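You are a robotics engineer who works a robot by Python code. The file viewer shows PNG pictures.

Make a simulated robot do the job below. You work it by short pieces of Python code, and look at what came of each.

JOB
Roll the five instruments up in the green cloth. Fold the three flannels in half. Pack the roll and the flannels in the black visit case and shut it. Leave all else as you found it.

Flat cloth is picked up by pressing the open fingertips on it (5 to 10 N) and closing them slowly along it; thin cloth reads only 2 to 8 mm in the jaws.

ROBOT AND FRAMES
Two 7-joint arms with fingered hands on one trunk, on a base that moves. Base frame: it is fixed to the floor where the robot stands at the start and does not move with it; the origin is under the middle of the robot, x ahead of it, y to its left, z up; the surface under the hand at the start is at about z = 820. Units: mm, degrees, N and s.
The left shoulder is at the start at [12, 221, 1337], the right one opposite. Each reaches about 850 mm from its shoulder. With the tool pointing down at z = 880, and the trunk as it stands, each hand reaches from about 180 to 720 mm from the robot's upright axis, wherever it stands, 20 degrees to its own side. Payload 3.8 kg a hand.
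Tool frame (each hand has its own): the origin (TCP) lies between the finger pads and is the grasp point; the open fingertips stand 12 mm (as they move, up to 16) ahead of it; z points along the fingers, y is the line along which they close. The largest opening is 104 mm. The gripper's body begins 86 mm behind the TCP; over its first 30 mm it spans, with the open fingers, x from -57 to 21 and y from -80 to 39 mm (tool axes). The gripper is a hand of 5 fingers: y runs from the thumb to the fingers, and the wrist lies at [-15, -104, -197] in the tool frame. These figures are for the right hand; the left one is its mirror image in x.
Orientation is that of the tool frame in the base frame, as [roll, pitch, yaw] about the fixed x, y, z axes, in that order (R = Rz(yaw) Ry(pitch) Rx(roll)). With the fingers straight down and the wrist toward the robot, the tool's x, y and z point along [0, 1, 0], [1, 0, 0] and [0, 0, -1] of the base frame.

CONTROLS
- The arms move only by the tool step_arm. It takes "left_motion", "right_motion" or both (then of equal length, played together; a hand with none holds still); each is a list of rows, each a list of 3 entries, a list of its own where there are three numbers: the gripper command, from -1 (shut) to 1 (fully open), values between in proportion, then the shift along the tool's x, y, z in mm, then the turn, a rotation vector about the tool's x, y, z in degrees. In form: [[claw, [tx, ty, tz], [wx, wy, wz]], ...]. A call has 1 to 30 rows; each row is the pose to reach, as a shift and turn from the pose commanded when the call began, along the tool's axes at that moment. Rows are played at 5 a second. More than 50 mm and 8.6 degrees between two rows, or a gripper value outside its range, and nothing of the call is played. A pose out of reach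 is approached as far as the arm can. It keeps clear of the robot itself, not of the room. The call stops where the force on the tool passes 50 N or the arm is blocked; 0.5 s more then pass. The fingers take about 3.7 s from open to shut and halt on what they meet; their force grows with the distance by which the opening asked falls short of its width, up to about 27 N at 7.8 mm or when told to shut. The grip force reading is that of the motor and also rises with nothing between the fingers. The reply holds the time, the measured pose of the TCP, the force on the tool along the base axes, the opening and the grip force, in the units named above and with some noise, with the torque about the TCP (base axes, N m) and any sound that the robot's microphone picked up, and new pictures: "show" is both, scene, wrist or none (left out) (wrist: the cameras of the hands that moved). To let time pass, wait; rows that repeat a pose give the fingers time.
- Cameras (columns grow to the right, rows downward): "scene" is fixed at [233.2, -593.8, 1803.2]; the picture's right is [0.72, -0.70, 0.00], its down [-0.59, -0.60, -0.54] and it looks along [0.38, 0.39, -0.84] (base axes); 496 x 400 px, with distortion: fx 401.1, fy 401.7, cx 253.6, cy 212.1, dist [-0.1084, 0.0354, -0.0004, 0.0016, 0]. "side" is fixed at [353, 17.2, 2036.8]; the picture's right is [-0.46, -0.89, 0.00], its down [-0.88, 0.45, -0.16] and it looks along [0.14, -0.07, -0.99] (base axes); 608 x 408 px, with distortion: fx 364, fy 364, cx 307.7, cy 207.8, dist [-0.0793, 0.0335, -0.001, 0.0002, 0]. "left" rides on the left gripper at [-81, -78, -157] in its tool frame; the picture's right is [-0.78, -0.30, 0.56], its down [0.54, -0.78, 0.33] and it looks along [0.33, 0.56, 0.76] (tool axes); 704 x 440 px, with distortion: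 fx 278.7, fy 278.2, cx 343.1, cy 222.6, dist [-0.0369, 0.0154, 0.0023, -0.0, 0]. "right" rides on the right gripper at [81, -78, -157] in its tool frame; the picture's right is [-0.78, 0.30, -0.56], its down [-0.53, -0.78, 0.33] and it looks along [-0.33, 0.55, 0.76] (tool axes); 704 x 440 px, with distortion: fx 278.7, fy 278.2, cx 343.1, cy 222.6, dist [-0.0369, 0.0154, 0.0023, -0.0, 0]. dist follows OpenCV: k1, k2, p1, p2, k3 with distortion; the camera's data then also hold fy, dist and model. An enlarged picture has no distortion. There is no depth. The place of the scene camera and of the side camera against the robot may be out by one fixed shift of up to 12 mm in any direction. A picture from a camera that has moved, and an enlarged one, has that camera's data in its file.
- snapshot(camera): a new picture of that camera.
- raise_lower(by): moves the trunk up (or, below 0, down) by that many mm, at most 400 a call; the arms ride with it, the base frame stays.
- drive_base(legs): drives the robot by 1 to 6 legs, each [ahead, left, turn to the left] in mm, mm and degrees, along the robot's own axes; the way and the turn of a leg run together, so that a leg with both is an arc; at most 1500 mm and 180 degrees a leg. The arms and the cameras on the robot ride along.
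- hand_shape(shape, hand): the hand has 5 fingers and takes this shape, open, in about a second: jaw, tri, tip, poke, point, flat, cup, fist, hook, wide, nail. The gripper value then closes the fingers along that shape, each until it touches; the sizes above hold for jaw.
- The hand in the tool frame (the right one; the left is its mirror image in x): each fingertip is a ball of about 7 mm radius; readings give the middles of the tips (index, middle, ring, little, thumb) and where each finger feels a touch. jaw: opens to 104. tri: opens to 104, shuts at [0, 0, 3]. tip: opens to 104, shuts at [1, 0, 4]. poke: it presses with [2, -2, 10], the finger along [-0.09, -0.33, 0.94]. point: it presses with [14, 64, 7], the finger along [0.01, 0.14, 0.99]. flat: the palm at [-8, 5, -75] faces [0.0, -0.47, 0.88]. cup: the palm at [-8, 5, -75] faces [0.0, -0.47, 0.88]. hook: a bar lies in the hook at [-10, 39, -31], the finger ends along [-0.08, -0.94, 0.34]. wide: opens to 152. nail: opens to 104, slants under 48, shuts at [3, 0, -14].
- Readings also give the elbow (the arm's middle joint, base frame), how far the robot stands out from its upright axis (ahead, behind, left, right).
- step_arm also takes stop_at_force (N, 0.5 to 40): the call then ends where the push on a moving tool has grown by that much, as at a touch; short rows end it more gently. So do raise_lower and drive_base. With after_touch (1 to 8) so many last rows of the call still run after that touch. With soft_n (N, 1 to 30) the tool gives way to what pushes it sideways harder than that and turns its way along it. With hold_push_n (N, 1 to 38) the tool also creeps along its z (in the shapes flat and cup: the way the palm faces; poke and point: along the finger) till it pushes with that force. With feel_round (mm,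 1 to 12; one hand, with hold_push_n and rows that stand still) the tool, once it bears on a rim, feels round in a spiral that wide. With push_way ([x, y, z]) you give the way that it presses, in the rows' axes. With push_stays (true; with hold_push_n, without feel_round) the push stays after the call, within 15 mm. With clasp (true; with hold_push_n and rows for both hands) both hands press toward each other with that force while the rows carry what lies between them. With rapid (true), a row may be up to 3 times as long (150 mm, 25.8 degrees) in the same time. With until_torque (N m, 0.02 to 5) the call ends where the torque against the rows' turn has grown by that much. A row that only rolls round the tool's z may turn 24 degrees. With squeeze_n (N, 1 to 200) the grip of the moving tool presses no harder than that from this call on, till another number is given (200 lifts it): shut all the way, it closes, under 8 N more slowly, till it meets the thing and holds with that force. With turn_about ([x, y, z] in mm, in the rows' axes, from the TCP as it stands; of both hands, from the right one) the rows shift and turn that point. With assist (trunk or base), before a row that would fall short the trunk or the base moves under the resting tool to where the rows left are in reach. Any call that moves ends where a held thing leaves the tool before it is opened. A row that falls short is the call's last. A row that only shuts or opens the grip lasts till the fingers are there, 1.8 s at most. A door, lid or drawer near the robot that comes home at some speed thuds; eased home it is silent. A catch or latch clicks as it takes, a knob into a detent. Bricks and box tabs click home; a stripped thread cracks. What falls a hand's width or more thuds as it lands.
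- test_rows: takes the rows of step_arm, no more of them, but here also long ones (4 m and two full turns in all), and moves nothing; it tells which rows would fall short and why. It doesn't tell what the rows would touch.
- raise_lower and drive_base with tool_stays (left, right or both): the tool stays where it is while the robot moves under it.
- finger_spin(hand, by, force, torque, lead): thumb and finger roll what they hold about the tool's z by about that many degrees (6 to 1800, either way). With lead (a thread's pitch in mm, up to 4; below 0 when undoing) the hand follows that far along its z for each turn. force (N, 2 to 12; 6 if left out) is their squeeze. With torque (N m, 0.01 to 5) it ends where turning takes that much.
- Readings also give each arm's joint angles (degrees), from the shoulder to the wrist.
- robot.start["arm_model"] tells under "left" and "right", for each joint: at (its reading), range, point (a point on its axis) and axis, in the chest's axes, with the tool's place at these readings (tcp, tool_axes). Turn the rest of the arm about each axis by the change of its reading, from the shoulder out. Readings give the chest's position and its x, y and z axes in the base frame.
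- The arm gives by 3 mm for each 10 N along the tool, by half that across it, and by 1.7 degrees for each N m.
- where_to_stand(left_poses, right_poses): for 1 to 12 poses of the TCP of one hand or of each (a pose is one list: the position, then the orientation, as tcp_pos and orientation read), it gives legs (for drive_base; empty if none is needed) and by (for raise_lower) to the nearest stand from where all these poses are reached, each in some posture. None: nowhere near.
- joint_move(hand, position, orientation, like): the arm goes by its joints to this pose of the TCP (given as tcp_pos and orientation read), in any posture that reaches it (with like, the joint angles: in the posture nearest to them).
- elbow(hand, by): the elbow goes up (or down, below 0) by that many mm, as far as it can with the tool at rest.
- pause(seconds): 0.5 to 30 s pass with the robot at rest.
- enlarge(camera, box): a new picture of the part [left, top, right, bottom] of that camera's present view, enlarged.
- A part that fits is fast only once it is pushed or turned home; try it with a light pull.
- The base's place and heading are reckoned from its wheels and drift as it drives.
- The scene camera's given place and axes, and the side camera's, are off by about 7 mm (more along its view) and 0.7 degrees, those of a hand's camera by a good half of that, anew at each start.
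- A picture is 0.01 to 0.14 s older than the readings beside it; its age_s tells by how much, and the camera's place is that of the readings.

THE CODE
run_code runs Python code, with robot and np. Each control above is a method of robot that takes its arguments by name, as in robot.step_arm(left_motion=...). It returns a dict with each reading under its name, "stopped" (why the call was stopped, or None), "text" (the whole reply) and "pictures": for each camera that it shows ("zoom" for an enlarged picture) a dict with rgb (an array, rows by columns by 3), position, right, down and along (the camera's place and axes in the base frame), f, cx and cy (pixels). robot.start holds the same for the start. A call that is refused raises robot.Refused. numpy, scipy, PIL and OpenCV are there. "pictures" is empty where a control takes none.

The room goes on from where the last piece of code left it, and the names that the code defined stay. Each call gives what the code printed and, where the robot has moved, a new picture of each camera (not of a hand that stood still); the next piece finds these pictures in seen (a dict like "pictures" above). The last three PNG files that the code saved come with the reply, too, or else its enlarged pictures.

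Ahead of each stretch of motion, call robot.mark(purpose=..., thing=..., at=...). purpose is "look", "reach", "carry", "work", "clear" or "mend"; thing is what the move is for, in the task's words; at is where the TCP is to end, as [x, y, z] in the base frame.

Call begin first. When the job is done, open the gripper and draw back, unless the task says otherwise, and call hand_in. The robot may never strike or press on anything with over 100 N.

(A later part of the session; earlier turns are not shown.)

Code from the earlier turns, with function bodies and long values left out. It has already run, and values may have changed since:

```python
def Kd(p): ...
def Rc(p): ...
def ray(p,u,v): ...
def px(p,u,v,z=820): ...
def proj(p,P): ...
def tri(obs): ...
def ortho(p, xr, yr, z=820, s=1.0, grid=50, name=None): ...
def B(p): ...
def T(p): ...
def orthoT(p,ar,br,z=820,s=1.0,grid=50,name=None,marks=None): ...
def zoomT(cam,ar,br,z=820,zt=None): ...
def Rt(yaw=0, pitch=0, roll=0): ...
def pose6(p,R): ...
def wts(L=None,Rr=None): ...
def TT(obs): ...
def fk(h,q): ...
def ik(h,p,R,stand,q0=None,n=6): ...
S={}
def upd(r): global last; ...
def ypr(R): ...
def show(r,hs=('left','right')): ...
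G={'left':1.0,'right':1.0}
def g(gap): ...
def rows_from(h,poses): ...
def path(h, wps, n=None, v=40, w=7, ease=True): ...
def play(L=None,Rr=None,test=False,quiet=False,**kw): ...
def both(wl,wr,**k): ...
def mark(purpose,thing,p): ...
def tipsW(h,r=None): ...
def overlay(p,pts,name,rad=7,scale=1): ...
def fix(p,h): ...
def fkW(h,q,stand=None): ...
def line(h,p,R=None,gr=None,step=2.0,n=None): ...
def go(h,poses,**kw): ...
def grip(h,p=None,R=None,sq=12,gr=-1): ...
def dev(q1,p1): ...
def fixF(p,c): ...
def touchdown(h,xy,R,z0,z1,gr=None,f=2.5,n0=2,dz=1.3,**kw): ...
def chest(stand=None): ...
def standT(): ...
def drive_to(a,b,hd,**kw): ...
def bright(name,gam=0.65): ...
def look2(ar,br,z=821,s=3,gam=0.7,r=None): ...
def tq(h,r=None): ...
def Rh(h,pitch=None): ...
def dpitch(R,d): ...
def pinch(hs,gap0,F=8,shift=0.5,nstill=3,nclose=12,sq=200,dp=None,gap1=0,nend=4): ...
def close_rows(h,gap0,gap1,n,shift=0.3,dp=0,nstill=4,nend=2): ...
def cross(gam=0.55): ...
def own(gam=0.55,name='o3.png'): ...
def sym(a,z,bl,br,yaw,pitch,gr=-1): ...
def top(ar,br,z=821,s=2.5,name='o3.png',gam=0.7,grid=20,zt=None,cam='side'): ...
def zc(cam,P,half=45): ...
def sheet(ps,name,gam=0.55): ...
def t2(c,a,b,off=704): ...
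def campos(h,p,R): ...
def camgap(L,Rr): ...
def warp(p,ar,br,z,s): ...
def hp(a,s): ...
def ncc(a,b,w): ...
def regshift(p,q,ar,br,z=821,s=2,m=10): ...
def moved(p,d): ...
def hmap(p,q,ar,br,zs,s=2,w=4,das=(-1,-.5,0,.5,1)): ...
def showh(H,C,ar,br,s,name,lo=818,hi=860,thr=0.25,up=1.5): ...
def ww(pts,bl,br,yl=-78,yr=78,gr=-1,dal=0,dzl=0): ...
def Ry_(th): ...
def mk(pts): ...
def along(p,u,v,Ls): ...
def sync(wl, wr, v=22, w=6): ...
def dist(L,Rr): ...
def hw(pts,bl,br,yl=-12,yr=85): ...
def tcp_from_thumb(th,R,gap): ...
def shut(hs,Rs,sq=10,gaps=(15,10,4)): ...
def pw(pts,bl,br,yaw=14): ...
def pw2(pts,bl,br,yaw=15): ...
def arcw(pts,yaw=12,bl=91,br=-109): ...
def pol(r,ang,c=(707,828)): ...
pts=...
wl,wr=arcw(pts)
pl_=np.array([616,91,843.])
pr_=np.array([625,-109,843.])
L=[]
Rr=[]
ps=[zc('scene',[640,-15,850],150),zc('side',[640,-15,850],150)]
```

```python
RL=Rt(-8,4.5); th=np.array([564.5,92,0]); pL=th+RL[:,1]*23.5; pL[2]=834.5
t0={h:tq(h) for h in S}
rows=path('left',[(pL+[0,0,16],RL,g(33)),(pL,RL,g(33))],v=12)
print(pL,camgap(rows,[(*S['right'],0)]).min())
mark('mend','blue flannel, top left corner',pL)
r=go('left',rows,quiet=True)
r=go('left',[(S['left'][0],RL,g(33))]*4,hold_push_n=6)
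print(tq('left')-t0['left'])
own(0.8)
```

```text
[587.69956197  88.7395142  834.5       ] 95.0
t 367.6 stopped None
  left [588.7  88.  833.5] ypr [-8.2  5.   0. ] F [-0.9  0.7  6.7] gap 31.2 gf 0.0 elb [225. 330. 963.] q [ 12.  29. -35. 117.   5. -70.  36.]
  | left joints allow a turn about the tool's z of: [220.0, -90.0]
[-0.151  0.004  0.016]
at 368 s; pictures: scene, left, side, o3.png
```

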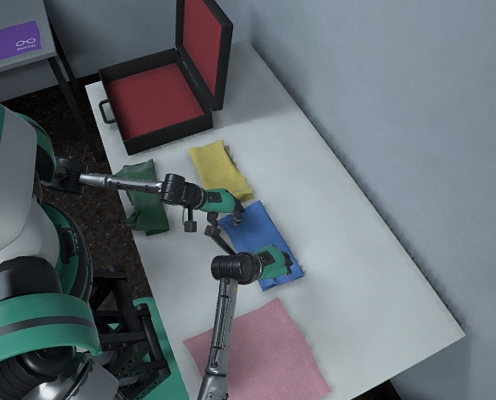

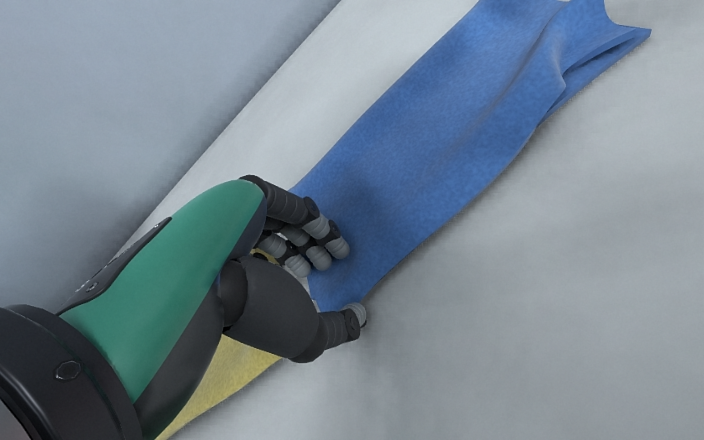

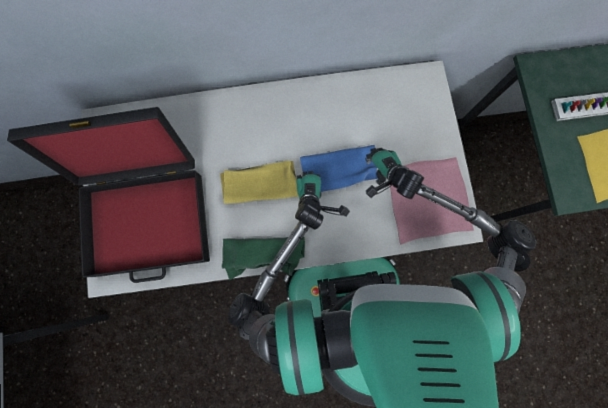

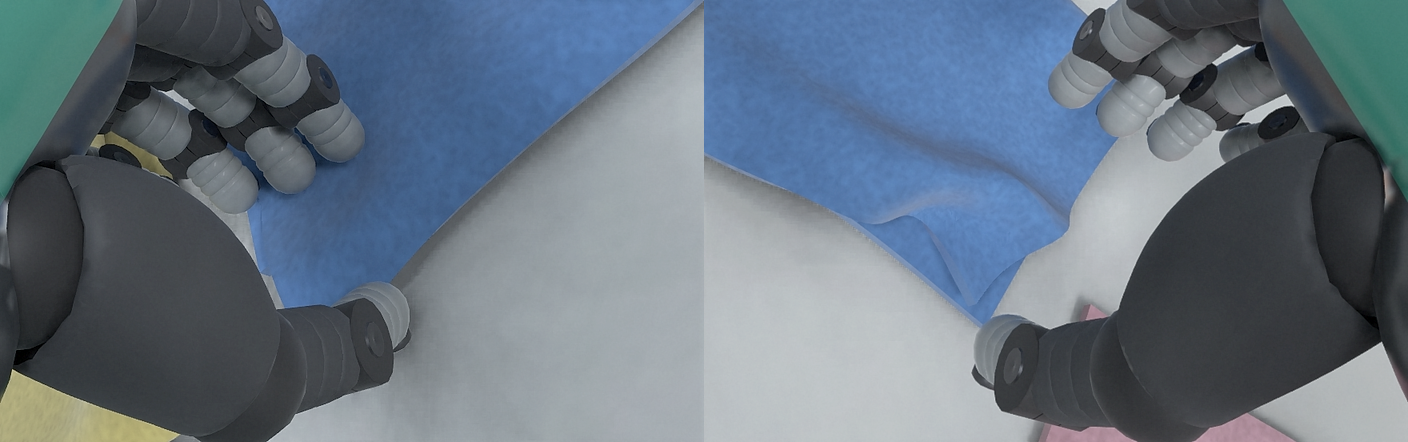

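```python
rows=close_rows('left',33,14,8,shift=0.45,dp=2.0,nstill=2,nend=1)
r=go('left',rows,hold_push_n=6,squeeze_n=10)
a=robot.enlarge(camera='left',box=[260,200,430,360])['pictures']['zoom']; b=zc('right',[597,95,835],60); sheet([a,b],'o3.png',0.7)
```

```text
t 370.3 stopped None
  left [596.6  86.4 832.8] ypr [-8.3  6.9  0.2] F [-0.7  1.2  6.7] gap 13.3 gf 4.5 elb [224. 329. 962.] q [ 12.  28. -35. 116.   3. -68.  36.]
  | left joints allow a turn about the tool's z of: [220.0, -90.0]
o3.png x offsets [  0 704]
at 370 s; pictures: scene, left, side, o3.png
```

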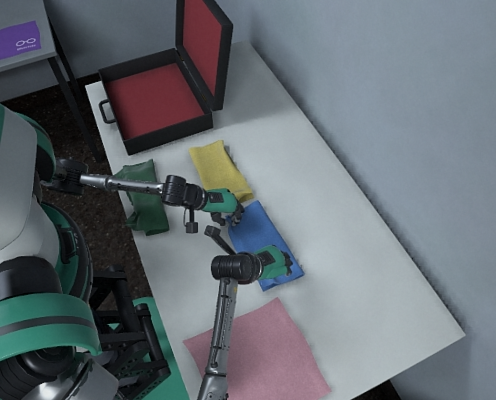

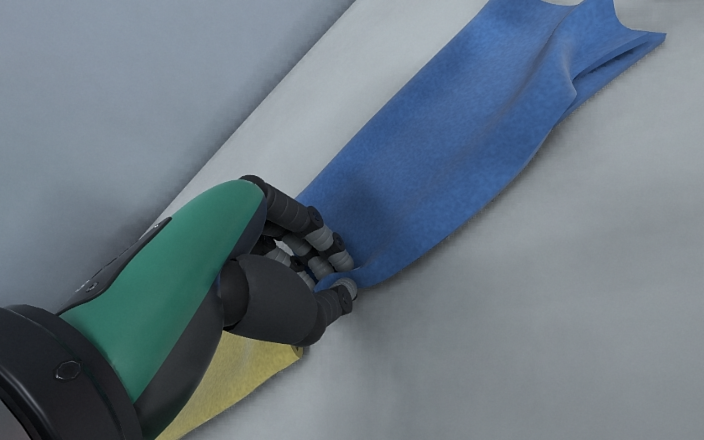

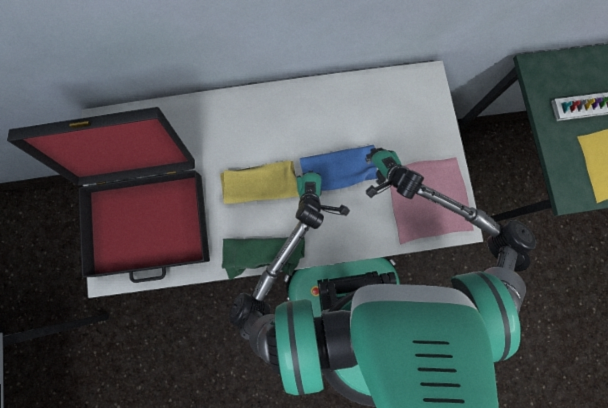

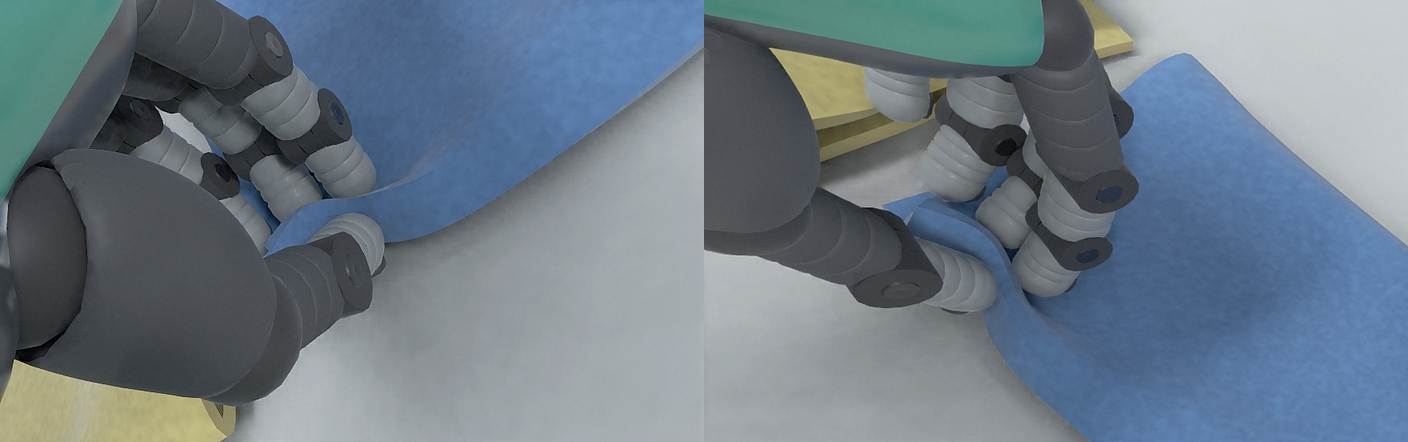

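```python
RR=Rt(10,0); pR=np.array([620,-116,838.])
Rr=path('right',[(pR+[0,0,22],RR,g(44)),(pR,RR,g(44))],v=12)
pl_=S['left'][0]+[0,0,2]
L=[(pl_,Rt(-8,6),g(8)),(pl_,Rt(-8,6),-1)]
Rr+=[(pR,RR,g(q)) for q in (38,32,26,20,14,8)]+[(pR,RR,-1)]
print(camgap(L,Rr).min())
mark('mend','blue flannel, top right corner',pR)
r=play(L,Rr,squeeze_n=10)
own(0.7)
```

```text
79.0
t 374.3 stopped None
  left [596.9  86.4 833.9] ypr [-7.8  6.1  0. ] F [-0.2  0.7  4.7] gap 9.9 gf 10.1 elb [227. 327. 962.] q [ 12.  28. -35. 116.   4. -69.  36.]
  right [ 620.4 -116.5  838.3] ypr [10.3 -0.   0. ] F [0.2 0.5 0.4] gap 15.0 gf 9.9 elb [ 319. -410. 1036.] q [ 39.  41. -58. 109.  22. -68.  50.]
  | left joints allow a turn about the tool's z of: [220.0, -90.0]
  | right joints allow a turn about the tool's z of: [90.0, -200.0]
at 374 s; pictures: scene, right, left, side, o3.png
```

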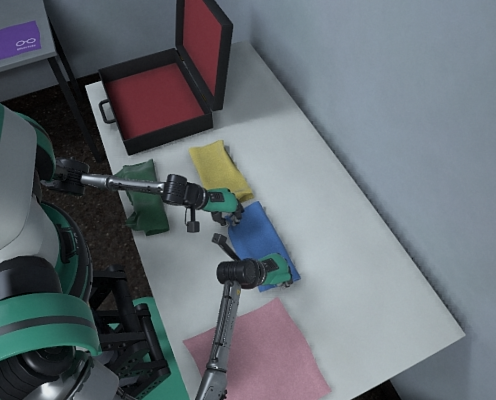

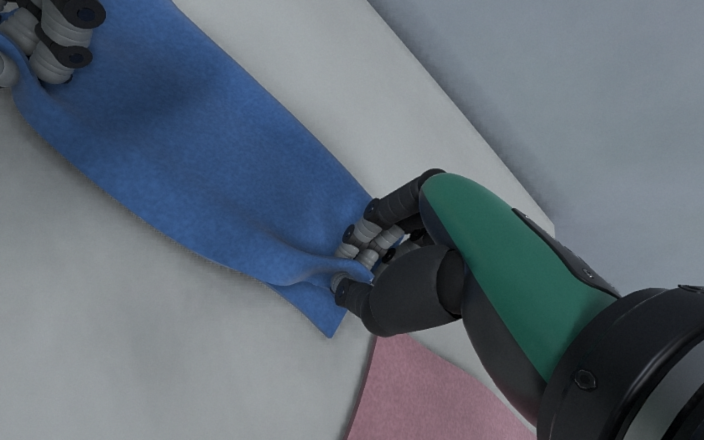

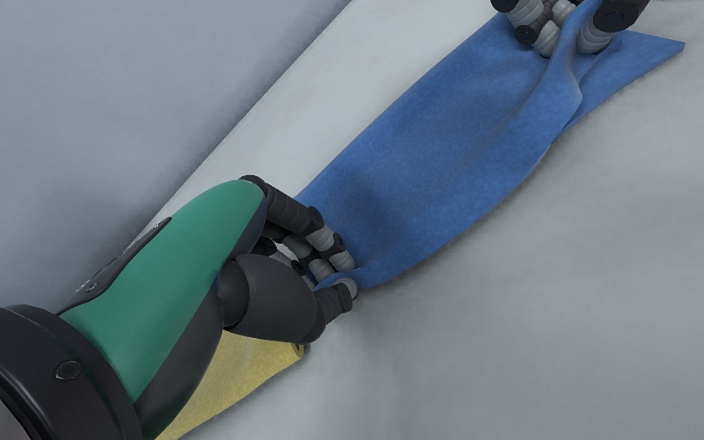

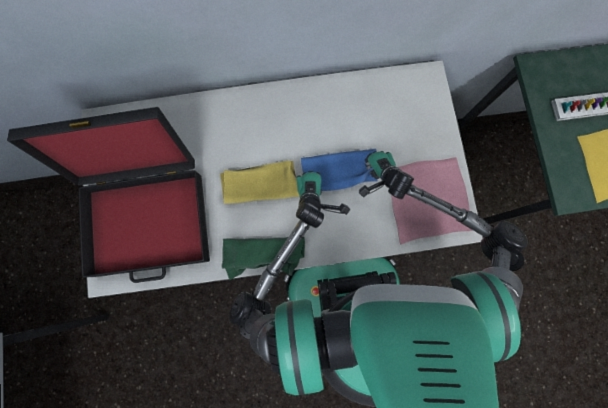

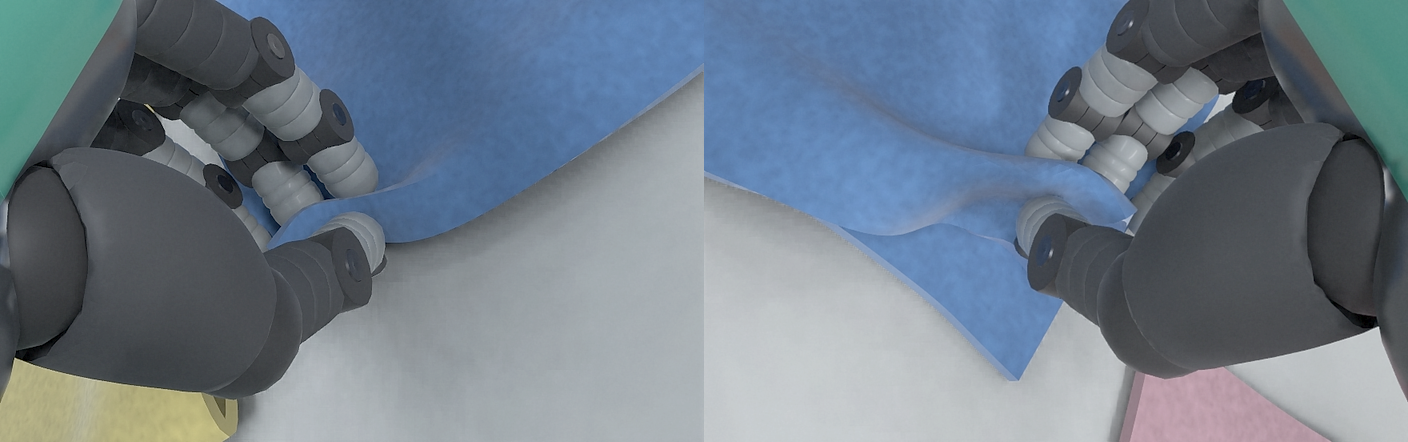

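```python
pr=fix(seen['right'],'right'); pl=fix(seen['left'],'left')
print('low right',T(px(pr,331,338,822)).round(),'fold r',T(px(pr,365,192,830)).round(),'fold mid',T(px(pr,270,92,830)).round(),'fold l',T(px(pl,300,195,830)).round())
fl=float(T(px(pl,300,195,830))[0]); fr=float(T(px(pr,365,192,830))[0])
rl=fl-597; rr=fr-620; print(rl,rr)
cl=(fl+10,830); cr=(fr+6,830)
pts=[(pol(rl-2,60,(fl,830)),pol(rr-2,60,(fr,832)),2,2),(pol(rl-2,20,(fl,830)),pol(rr-2,20,(fr,832)),2,2),(pol(rl-6,-16,cl),pol(rr-4,-16,cr),4,2),(pol(rl-12,8,cl),pol(rr-8,8,cr),-4,3),(pol(rl-12,38,cl),pol(rr-8,38,cr),-12,5),(pol(rl-11,62,cl),pol(rr-7,60,cr),-18,6),(pol(rl-10,76,cl),pol(rr-6,73,cr),-18,6)]
wl,wr=arcw(pts,yaw=10,bl=87.5,br=-115)
L,Rr=sync(wl,wr,v=13)
print(len(L),dist(L,Rr).max(),camgap(L,Rr).min(),wl[-1][0],wr[-1][0])
if camgap(L,Rr).min()>62 and play(L,Rr,test=True):
    mark('mend','blue flannel',wr[-1][0])
    r=play(L,Rr)
    look2((550,750),(-170,150),z=828,s=3,gam=0.8)
```

```text
low right [ 586. -139.  822.] fold r [ 701. -102.  830.] fold mid [707.  10. 830.] fold l [705.  94. 830.]
108.30176926789181 81.3174311201526
31 204.0 80.0 [np.float64(619.9199826618873), 87.5, np.float64(853.7813503620896)] [np.float64(635.2910135330324), -115, np.float64(852.0206857319363)]
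TEST 31 every row is in reach
t 381.4 stopped None
  left [619.9  87.1 853.8] ypr [-10.1 -18.1  -6.2] F [-0.1  0.2  0.3] gap 3.2 gf 9.5 elb [314. 289. 982.] q [ 31.  20. -30.  98.  28. -91.  25.]
  right [ 634.9 -114.6  852.2] ypr [  9.8 -18.2   6.3] F [-0.1  0.6 -0.1] gap 7.0 gf 10.6 elb [ 360. -378. 1046.] q [ 48.  33. -54.  94.  46. -79.  40.]
  | left joints allow a turn about the tool's z of: [110.0, -50.0]
  | right joints allow a turn about the tool's z of: [120.0, -100.0]
at 381 s; pictures: scene, right, left, side, o1.png, o2.png
```

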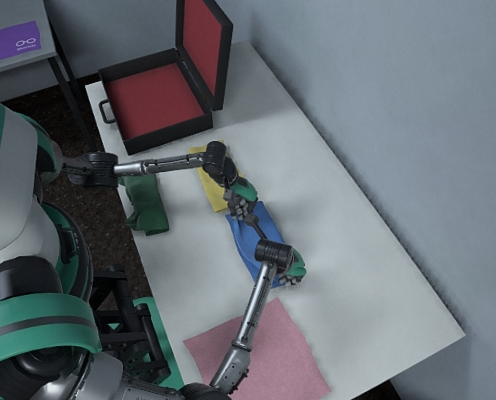

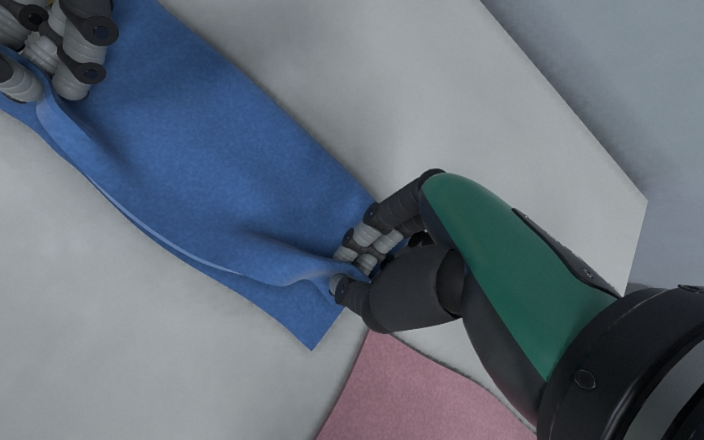

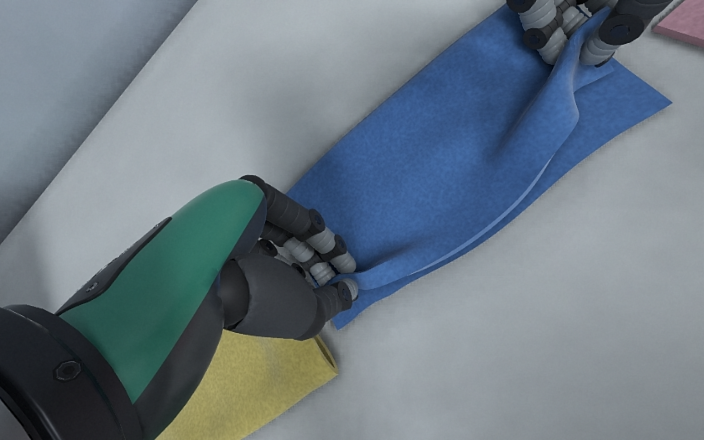

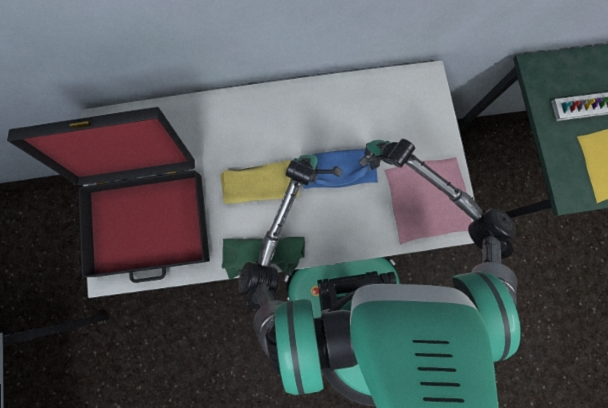

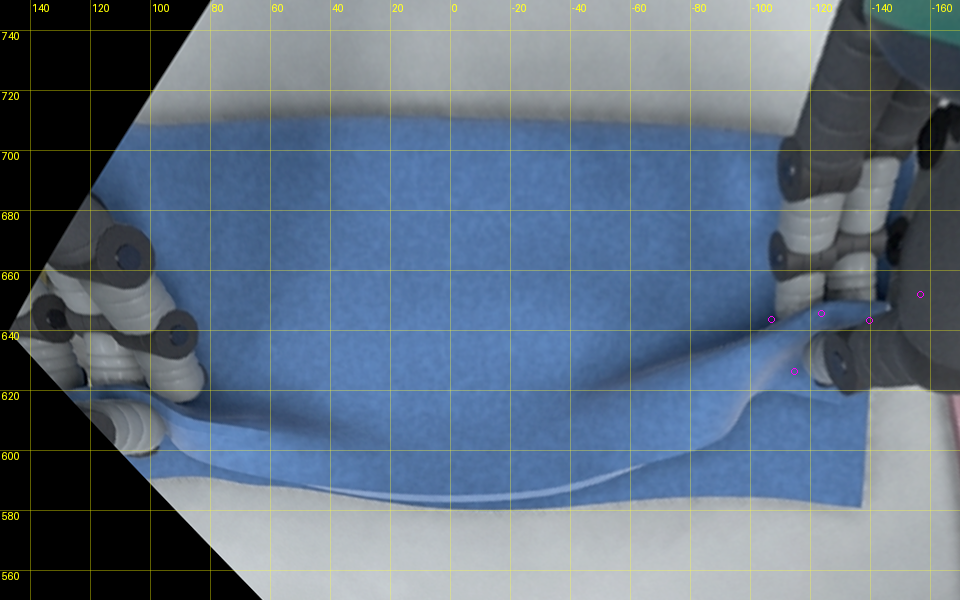

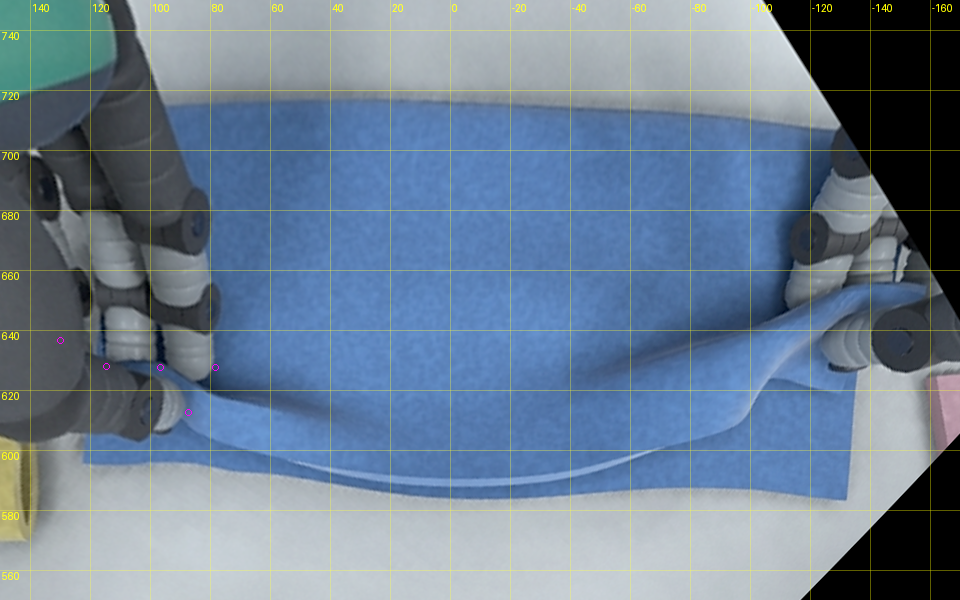

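```python
def release_near(pl_,pr_,yaw=10,zend=839.,thing='flannel',lift=52,qmax=51):
    L=line('left',pl_,Rt(-yaw,-12,-5),-1,n=3); Rr=line('right',pr_,Rt(yaw,-12,5),-1,n=3)
    mark('work',thing,pr_)
    r=play(L,Rr,quiet=True)
    L=[];Rr=[]
    for k,q in enumerate(np.linspace(15,qmax,7)):
        s=max(0,(q-13))*0.5; th=min(0,-12+3*(k+1)); z=(zend-pl_[2])*min(1,(k+1)/4); ro=max(3,5-k)
        L.append((pl_+[-s,0.2*s,z],Rt(-yaw,th,-ro),g(q))); Rr.append((pr_+[-s,-0.2*s,z],Rt(yaw,th,ro),g(q)))
    l0,r0=L[-1],Rr[-1]
    for f in (0.06,0.23,0.5,0.8,1):
        L.append((l0[0]+[0,0,lift*f],l0[1],l0[2])); Rr.append((r0[0]+[0,0,lift*f],r0[1],r0[2]))
    print(camgap(L,Rr).min())
    mark('clear',thing,Rr[-1][0])
    return play(L,Rr)
r=release_near(np.array([618,88,843.]),np.array([630,-115,843.]),thing='blue flannel')
look2((550,750),(-170,150),z=828,s=3,gam=0.8)
```

```text
88.0
t 385.2 stopped None
  left [599.1  91.9 890.9] ypr [-9.9 -0.2 -3.1] F [-0.4  0.4 -0.1] gap 51.0 gf 0.0 elb [260. 328. 973.] q [ 19.  28. -30. 119.  19. -81.  30.]
  right [ 611.7 -118.9  890.9] ypr [10.1 -0.2  2.8] F [-0.3  0.3  0. ] gap 51.7 gf 0.0 elb [ 318. -424. 1049.] q [ 40.  44. -54. 116.  29. -73.  50.]
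  | left joints allow a turn about the tool's z of: [210.0, -70.0]
  | right joints allow a turn about the tool's z of: [60.0, -210.0]
at 385 s; pictures: scene, right, left, side, o1.png, o2.png
```

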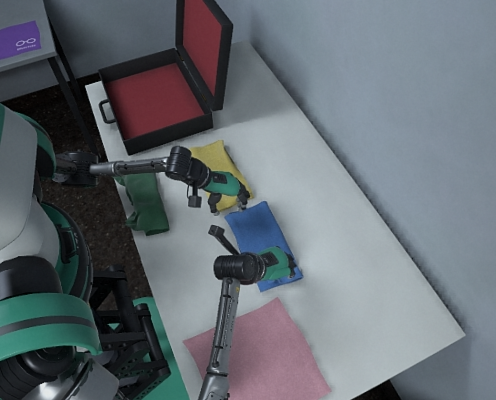

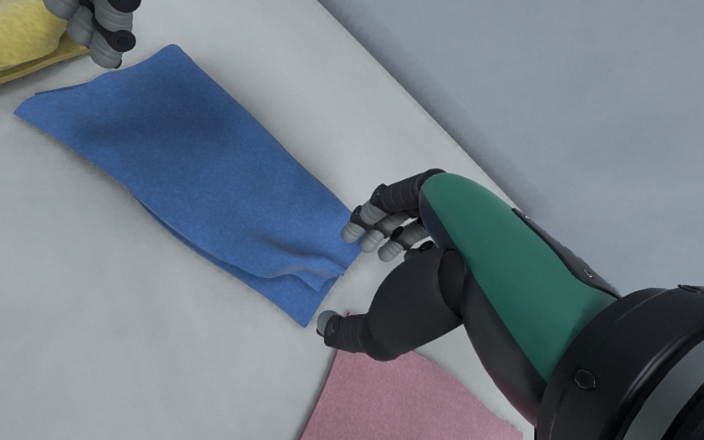

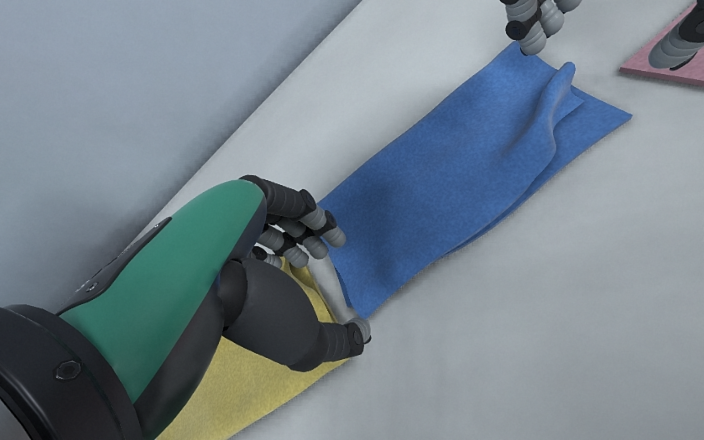

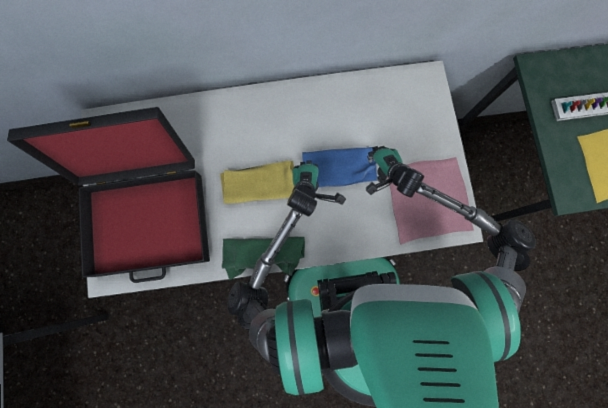

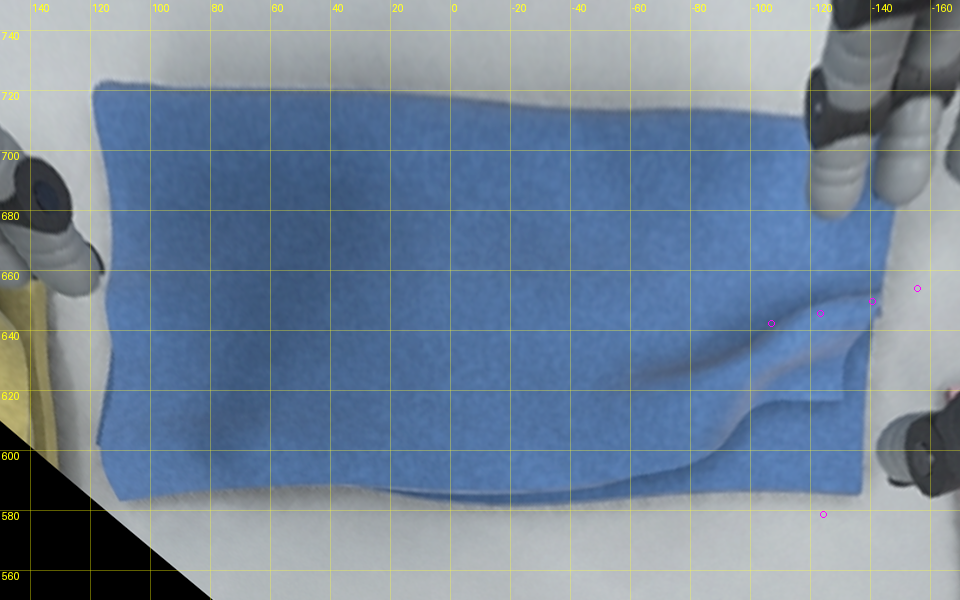

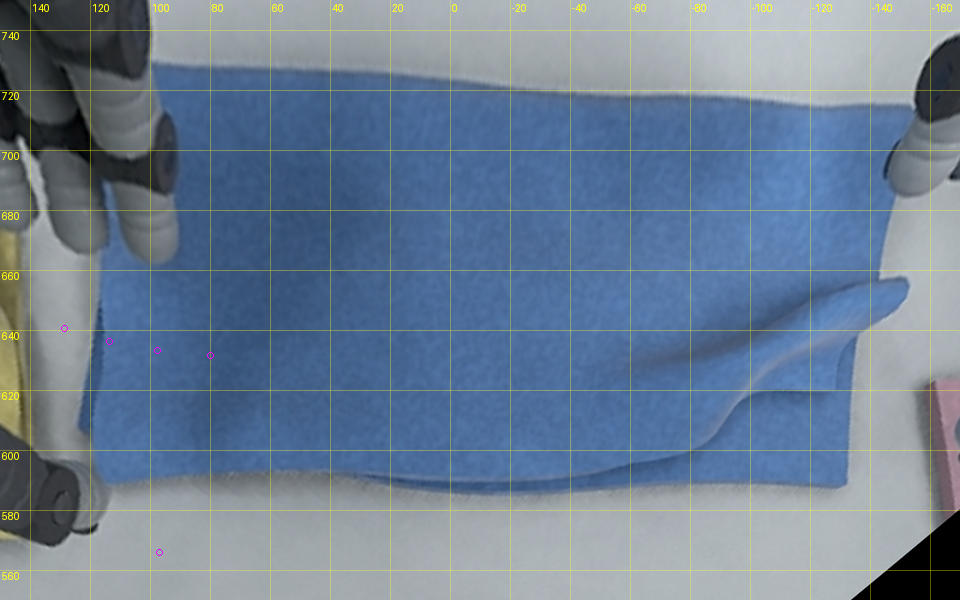

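```python
RR=Rt(4,0.5,2); th=np.array([626,-121,0.]); p0=th+RR[:,1]*26; p0[2]=837.
rows=path('right',[(p0+[0,0,24],RR,g(38)),(p0,RR,g(38))],v=12)
for q in (42,47,52,57,62,66): rows.append((p0-RR[:,1]*[1,1,0]*(q-38)/2+[0,0,0.3],RR,g(q)))
print(camgap([(*S['left'],0)],rows).min())
mark('work','blue flannel, top right corner',rows[-1][0])
r=go('right',rows)
own(0.7)
```

```text
95.0
t 388.7 stopped None
  right [ 637.9 -120.   837.1] ypr [3.9 0.6 2.1] F [-0.4  0.4  1.3] gap 71.1 gf 10.0 elb [ 323. -402. 1031.] q [ 39.  39. -57. 106.  21. -69.  55.]
  | right joints allow a turn about the tool's z of: [70.0, -200.0]
at 389 s; pictures: scene, right, side, o3.png
```

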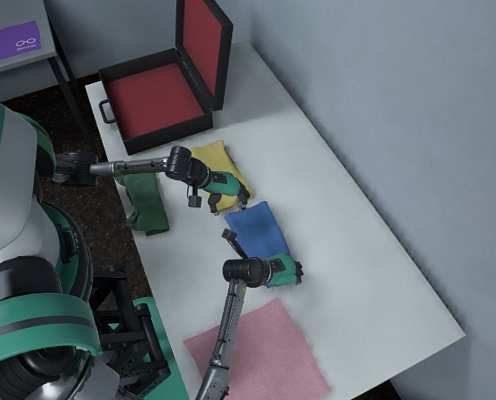

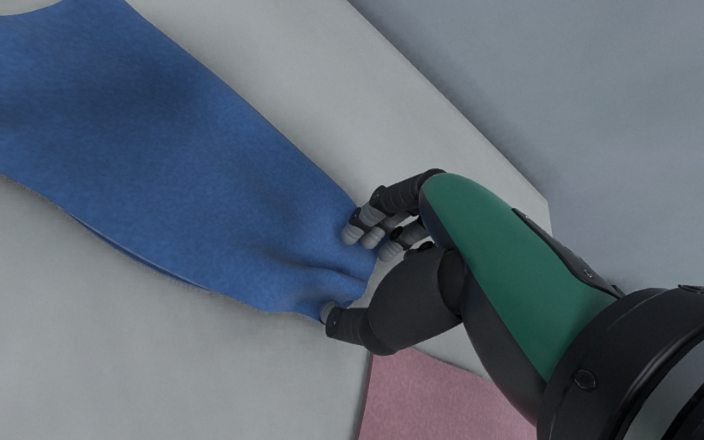

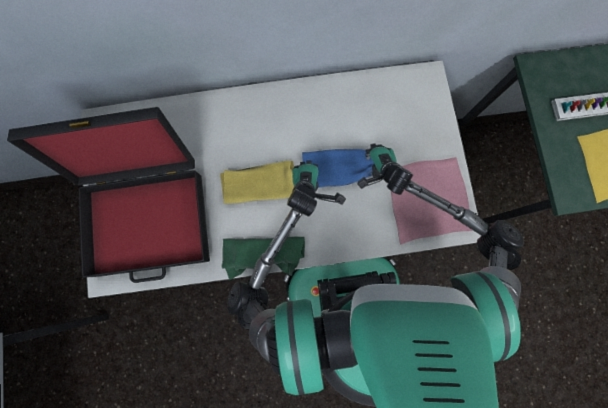

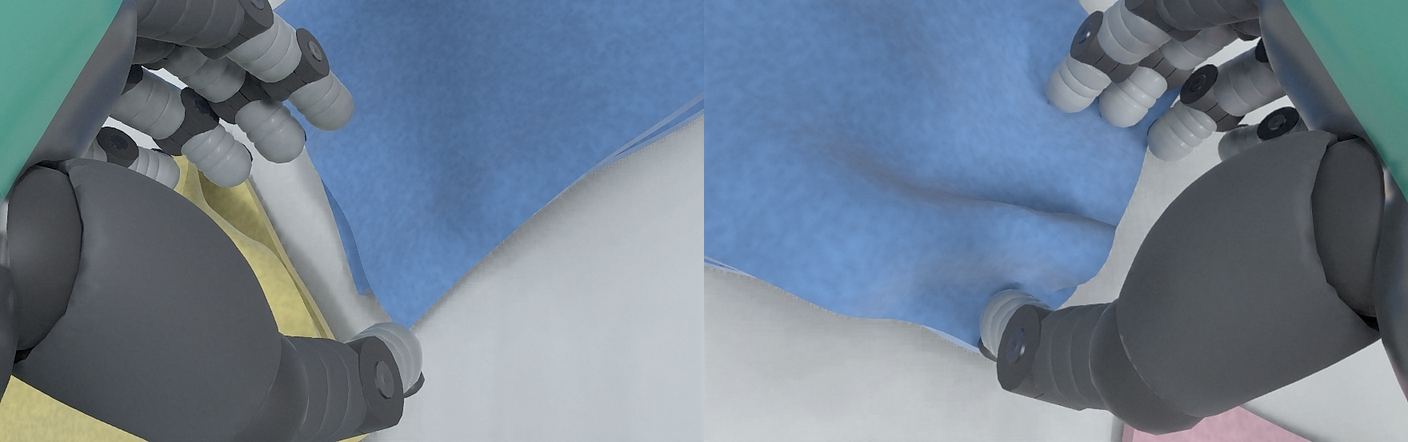

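```python
print(last['text'][:1800]); print(G)
a=zc('left',[620,-120,835],70); b=zc('scene',[620,-120,835],70); sheet([a,b],'o3.png',0.7)
```

```text
t: 388.7
left_tcp_pos: [596.4, -108.1, 890.8]
left_orientation: [-179.8, 3.1, 61.1]
left_contact_force: [-0.3, -0.1, 0.1]
left_torque: [0.01, -0.05, 0.02]
left_finger_gap: 51.0
left_finger_force: 0.1
left_shape: jaw
left_fingertips: [[-6.0, 34.0, 3.6], [11.5, 32.5, 3.4], [27.7, 32.9, 0.4], [42.8, 34.5, -11.5], [-0.7, -33.6, 3.0]]
left_joint angles: [19.4, 27.9, -29.7, 118.9, 18.8, -81.4, 30.5]
left_elbow: [352.8, 224.9, 972.9]
right_tcp_pos: [564.1, -321.1, 837.1]
right_orientation: [179.4, -2.1, 74.9]
right_contact_force: [-0.3, 0.5, 1.3]
right_torque: [-0.05, -0.04, -0.02]
right_finger_gap: 71.1
right_finger_force: 10.0
right_shape: jaw
right_fingertips: [[6.8, 40.1, 4.2], [-10.5, 43.7, 3.7], [-27.7, 38.9, -0.1], [-42.7, 40.0, -12.4], [-0.2, -44.6, 2.9]]
right_joint angles: [38.9, 39.0, -57.1, 106.4, 20.9, -68.7, 55.4]
right_elbow: [174.1, -485.1, 1030.9]
right joints allow a turn about the tool's z of: [70.0, -200.0]
trunk travel left (down, up): [-295.0, 161.0]
robot x, y, heading: [122.9, -64.6, -18.6]
stands out: [570.0, 360.0, 420.0, 460.0]
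chest position: [114.8, -58.5, 1223.7]
chest axes: [[0.9453, -0.3186, -0.0699], [0.3194, 0.9476, 0.0], [0.0663, -0.0223, 0.9976]]
{'left': -0.019230769230769273, 'right': 0.26923076923076916}
o3.png x offsets [  0 704]
at 390 s; pictures: o3.png
```

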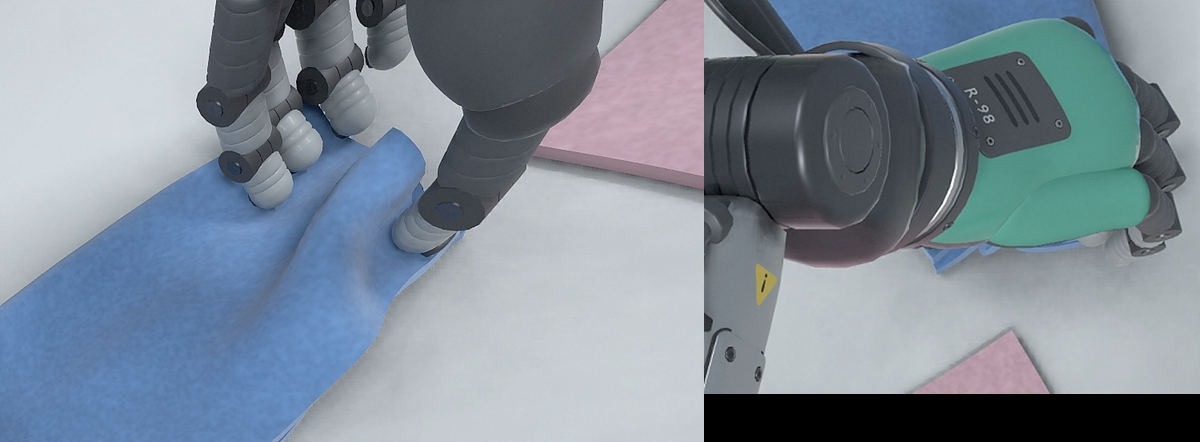

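```python
p,R=S['right']
wr=[(p+[-1,0,8],R,g(72)),(p+[0,0,35],Rt(20),g(66)),([640,-125,895],Rt(45),g(58))]
wl=[(S['left'][0]+[2,0,1],Rt(-12),g(51)),(S['left'][0]+[15,-3,4],Rt(-25),g(54)),([640,80,895],Rt(-45),g(58))]
L,Rr=sync(wl,wr,v=12)
print(camgap(L,Rr).min())
mark('clear','blue flannel',wr[-1][0])
r=play(L,Rr)
look2((550,750),(-170,150),z=828,s=3,gam=0.8)
top((340,680),(-470,-140),z=824,s=2.5,name='o3.png',gam=0.9)
```

```text
103.0
t 392.4 stopped None
  left [639.9  80.  894.8] ypr [-45.   -0.    0.2] F [0.5 0.2 0.5] gap 56.8 gf 0.2 elb [ 310.  337. 1003.] q [ 32.  30. -32. 104.  47. -73.  -8.]
  right [ 640.4 -125.3  894.9] ypr [45.3 -0.  -0.1] F [-0.6  0.1  1. ] gap 58.7 gf 0.0 elb [ 336. -434. 1079.] q [ 49.  47. -56. 104.  60. -58.   3.]
  | left joints allow a turn about the tool's z of: [160.0, -110.0]
  | right joints allow a turn about the tool's z of: [100.0, -160.0]
at 392 s; pictures: scene, right, left, side, o1.png, o2.png, o3.png
```

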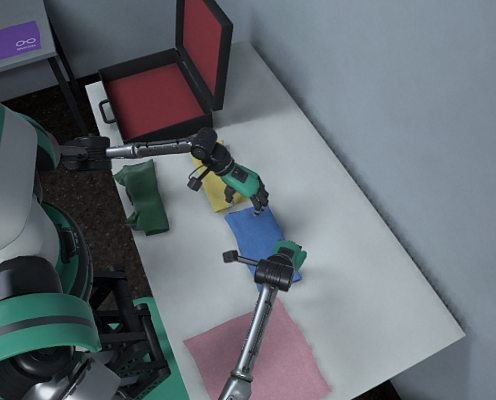

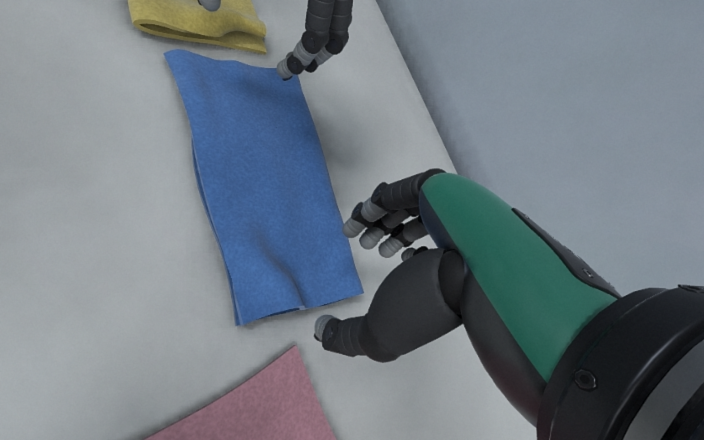

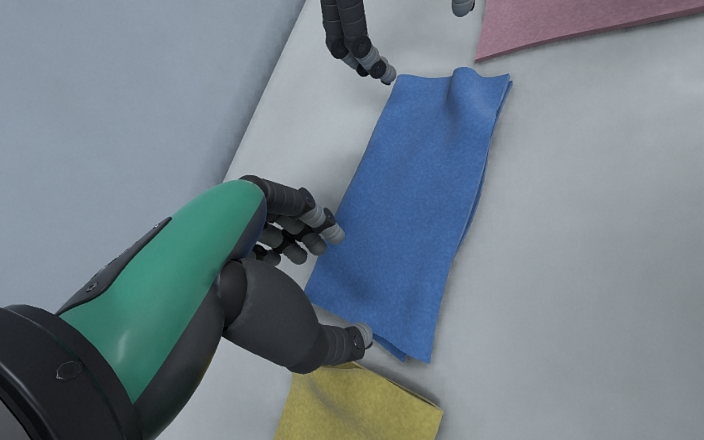

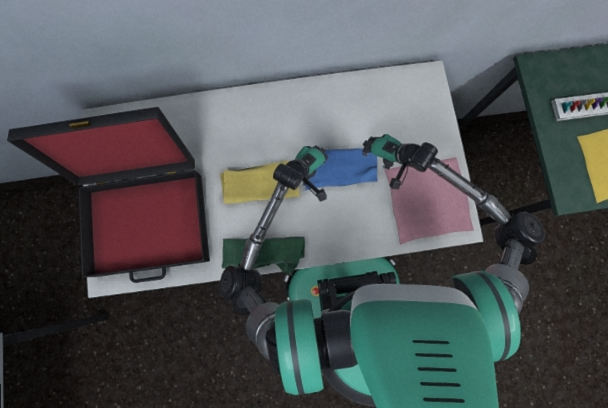

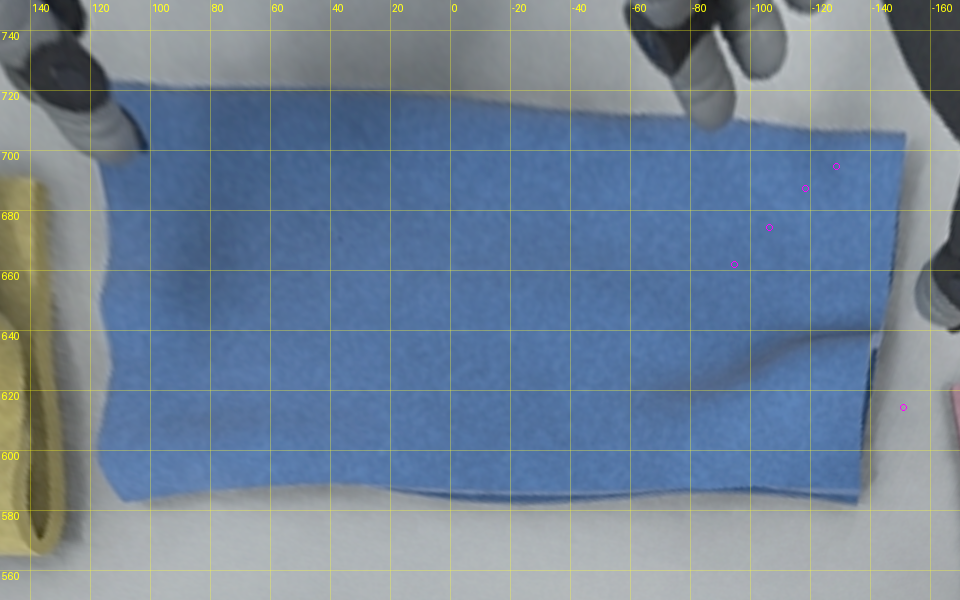

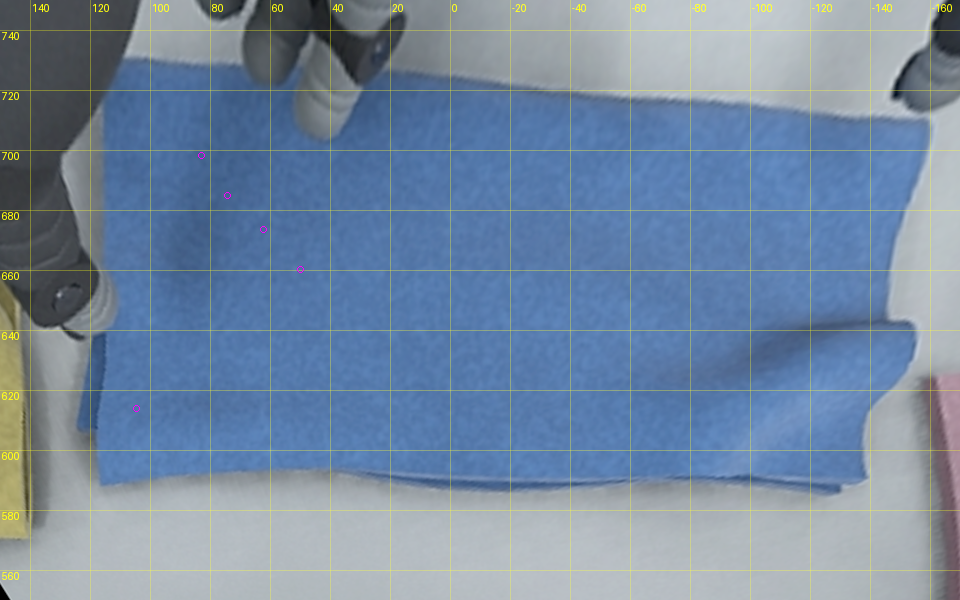

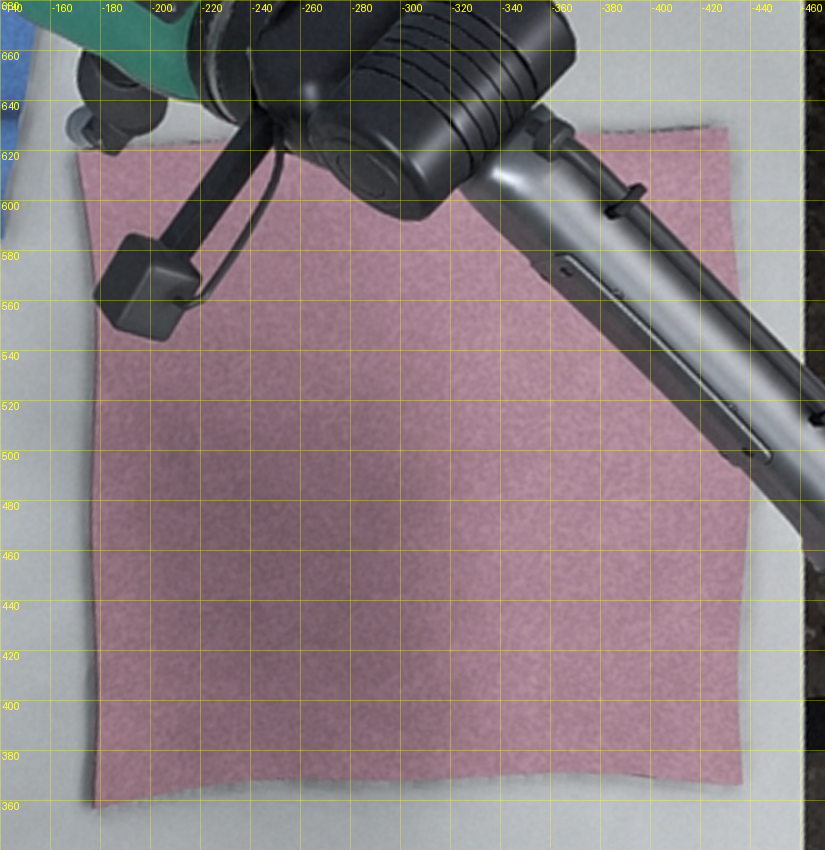

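```python
mark('reach','pink flannel',[603,-402,875])
drive_to(40,-300,0)
RL=Rt(-12,-2,-2); RR=Rt(12,-2,2)
L,Rr=sync([([600,-197,878],RL,g(52))],[([606,-402,878],RR,g(52))],v=14)
print(camgap(L,Rr).min())
if play(L,Rr,test=True):
    r=play(L,Rr)
    look2((540,680),(-470,-130),z=824,s=3,gam=0.9)
```

```text
t 394.9 stopped None
  left [ 543.1 -201.6  894.8] ypr [-45.5  -0.    0.2] F [ 0.2 -0.2  0.6] gap 56.8 gf 0.1 elb [ 216.   58. 1003.] q [ 32.  30. -32. 104.  47. -73.  -8.]
  right [ 540.9 -406.9  894.3] ypr [44.6 -0.1 -0.1] F [-0.4  0.4  0.6] gap 58.7 gf 0.1 elb [ 234. -714. 1079.] q [ 49.  47. -56. 104.  60. -58.   3.]
stand [  36.9 -296.7    0. ] chest [  30. -295. 1224.]
88.0
TEST 8 every row is in reach
t 397.0 stopped None
  left [ 599.6 -197.8  878.5] ypr [-11.9  -2.   -2.2] F [-0.3  0.1  0.1] gap 51.7 gf 0.0 elb [237.   9. 994.] q [ 35.  20. -33.  94.  22. -76.  22.]
  right [ 606.2 -402.4  877.9] ypr [12.  -1.9  2.3] F [0.  0.2 0.3] gap 52.4 gf 0.1 elb [ 265. -660. 1057.] q [ 51.  34. -56.  92.  37. -66.  37.]
  | left joints allow a turn about the tool's z of: [100.0, -120.0]
  | right joints allow a turn about the tool's z of: [120.0, -100.0]
at 397 s; pictures: scene, right, left, side, o1.png, o2.png
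```

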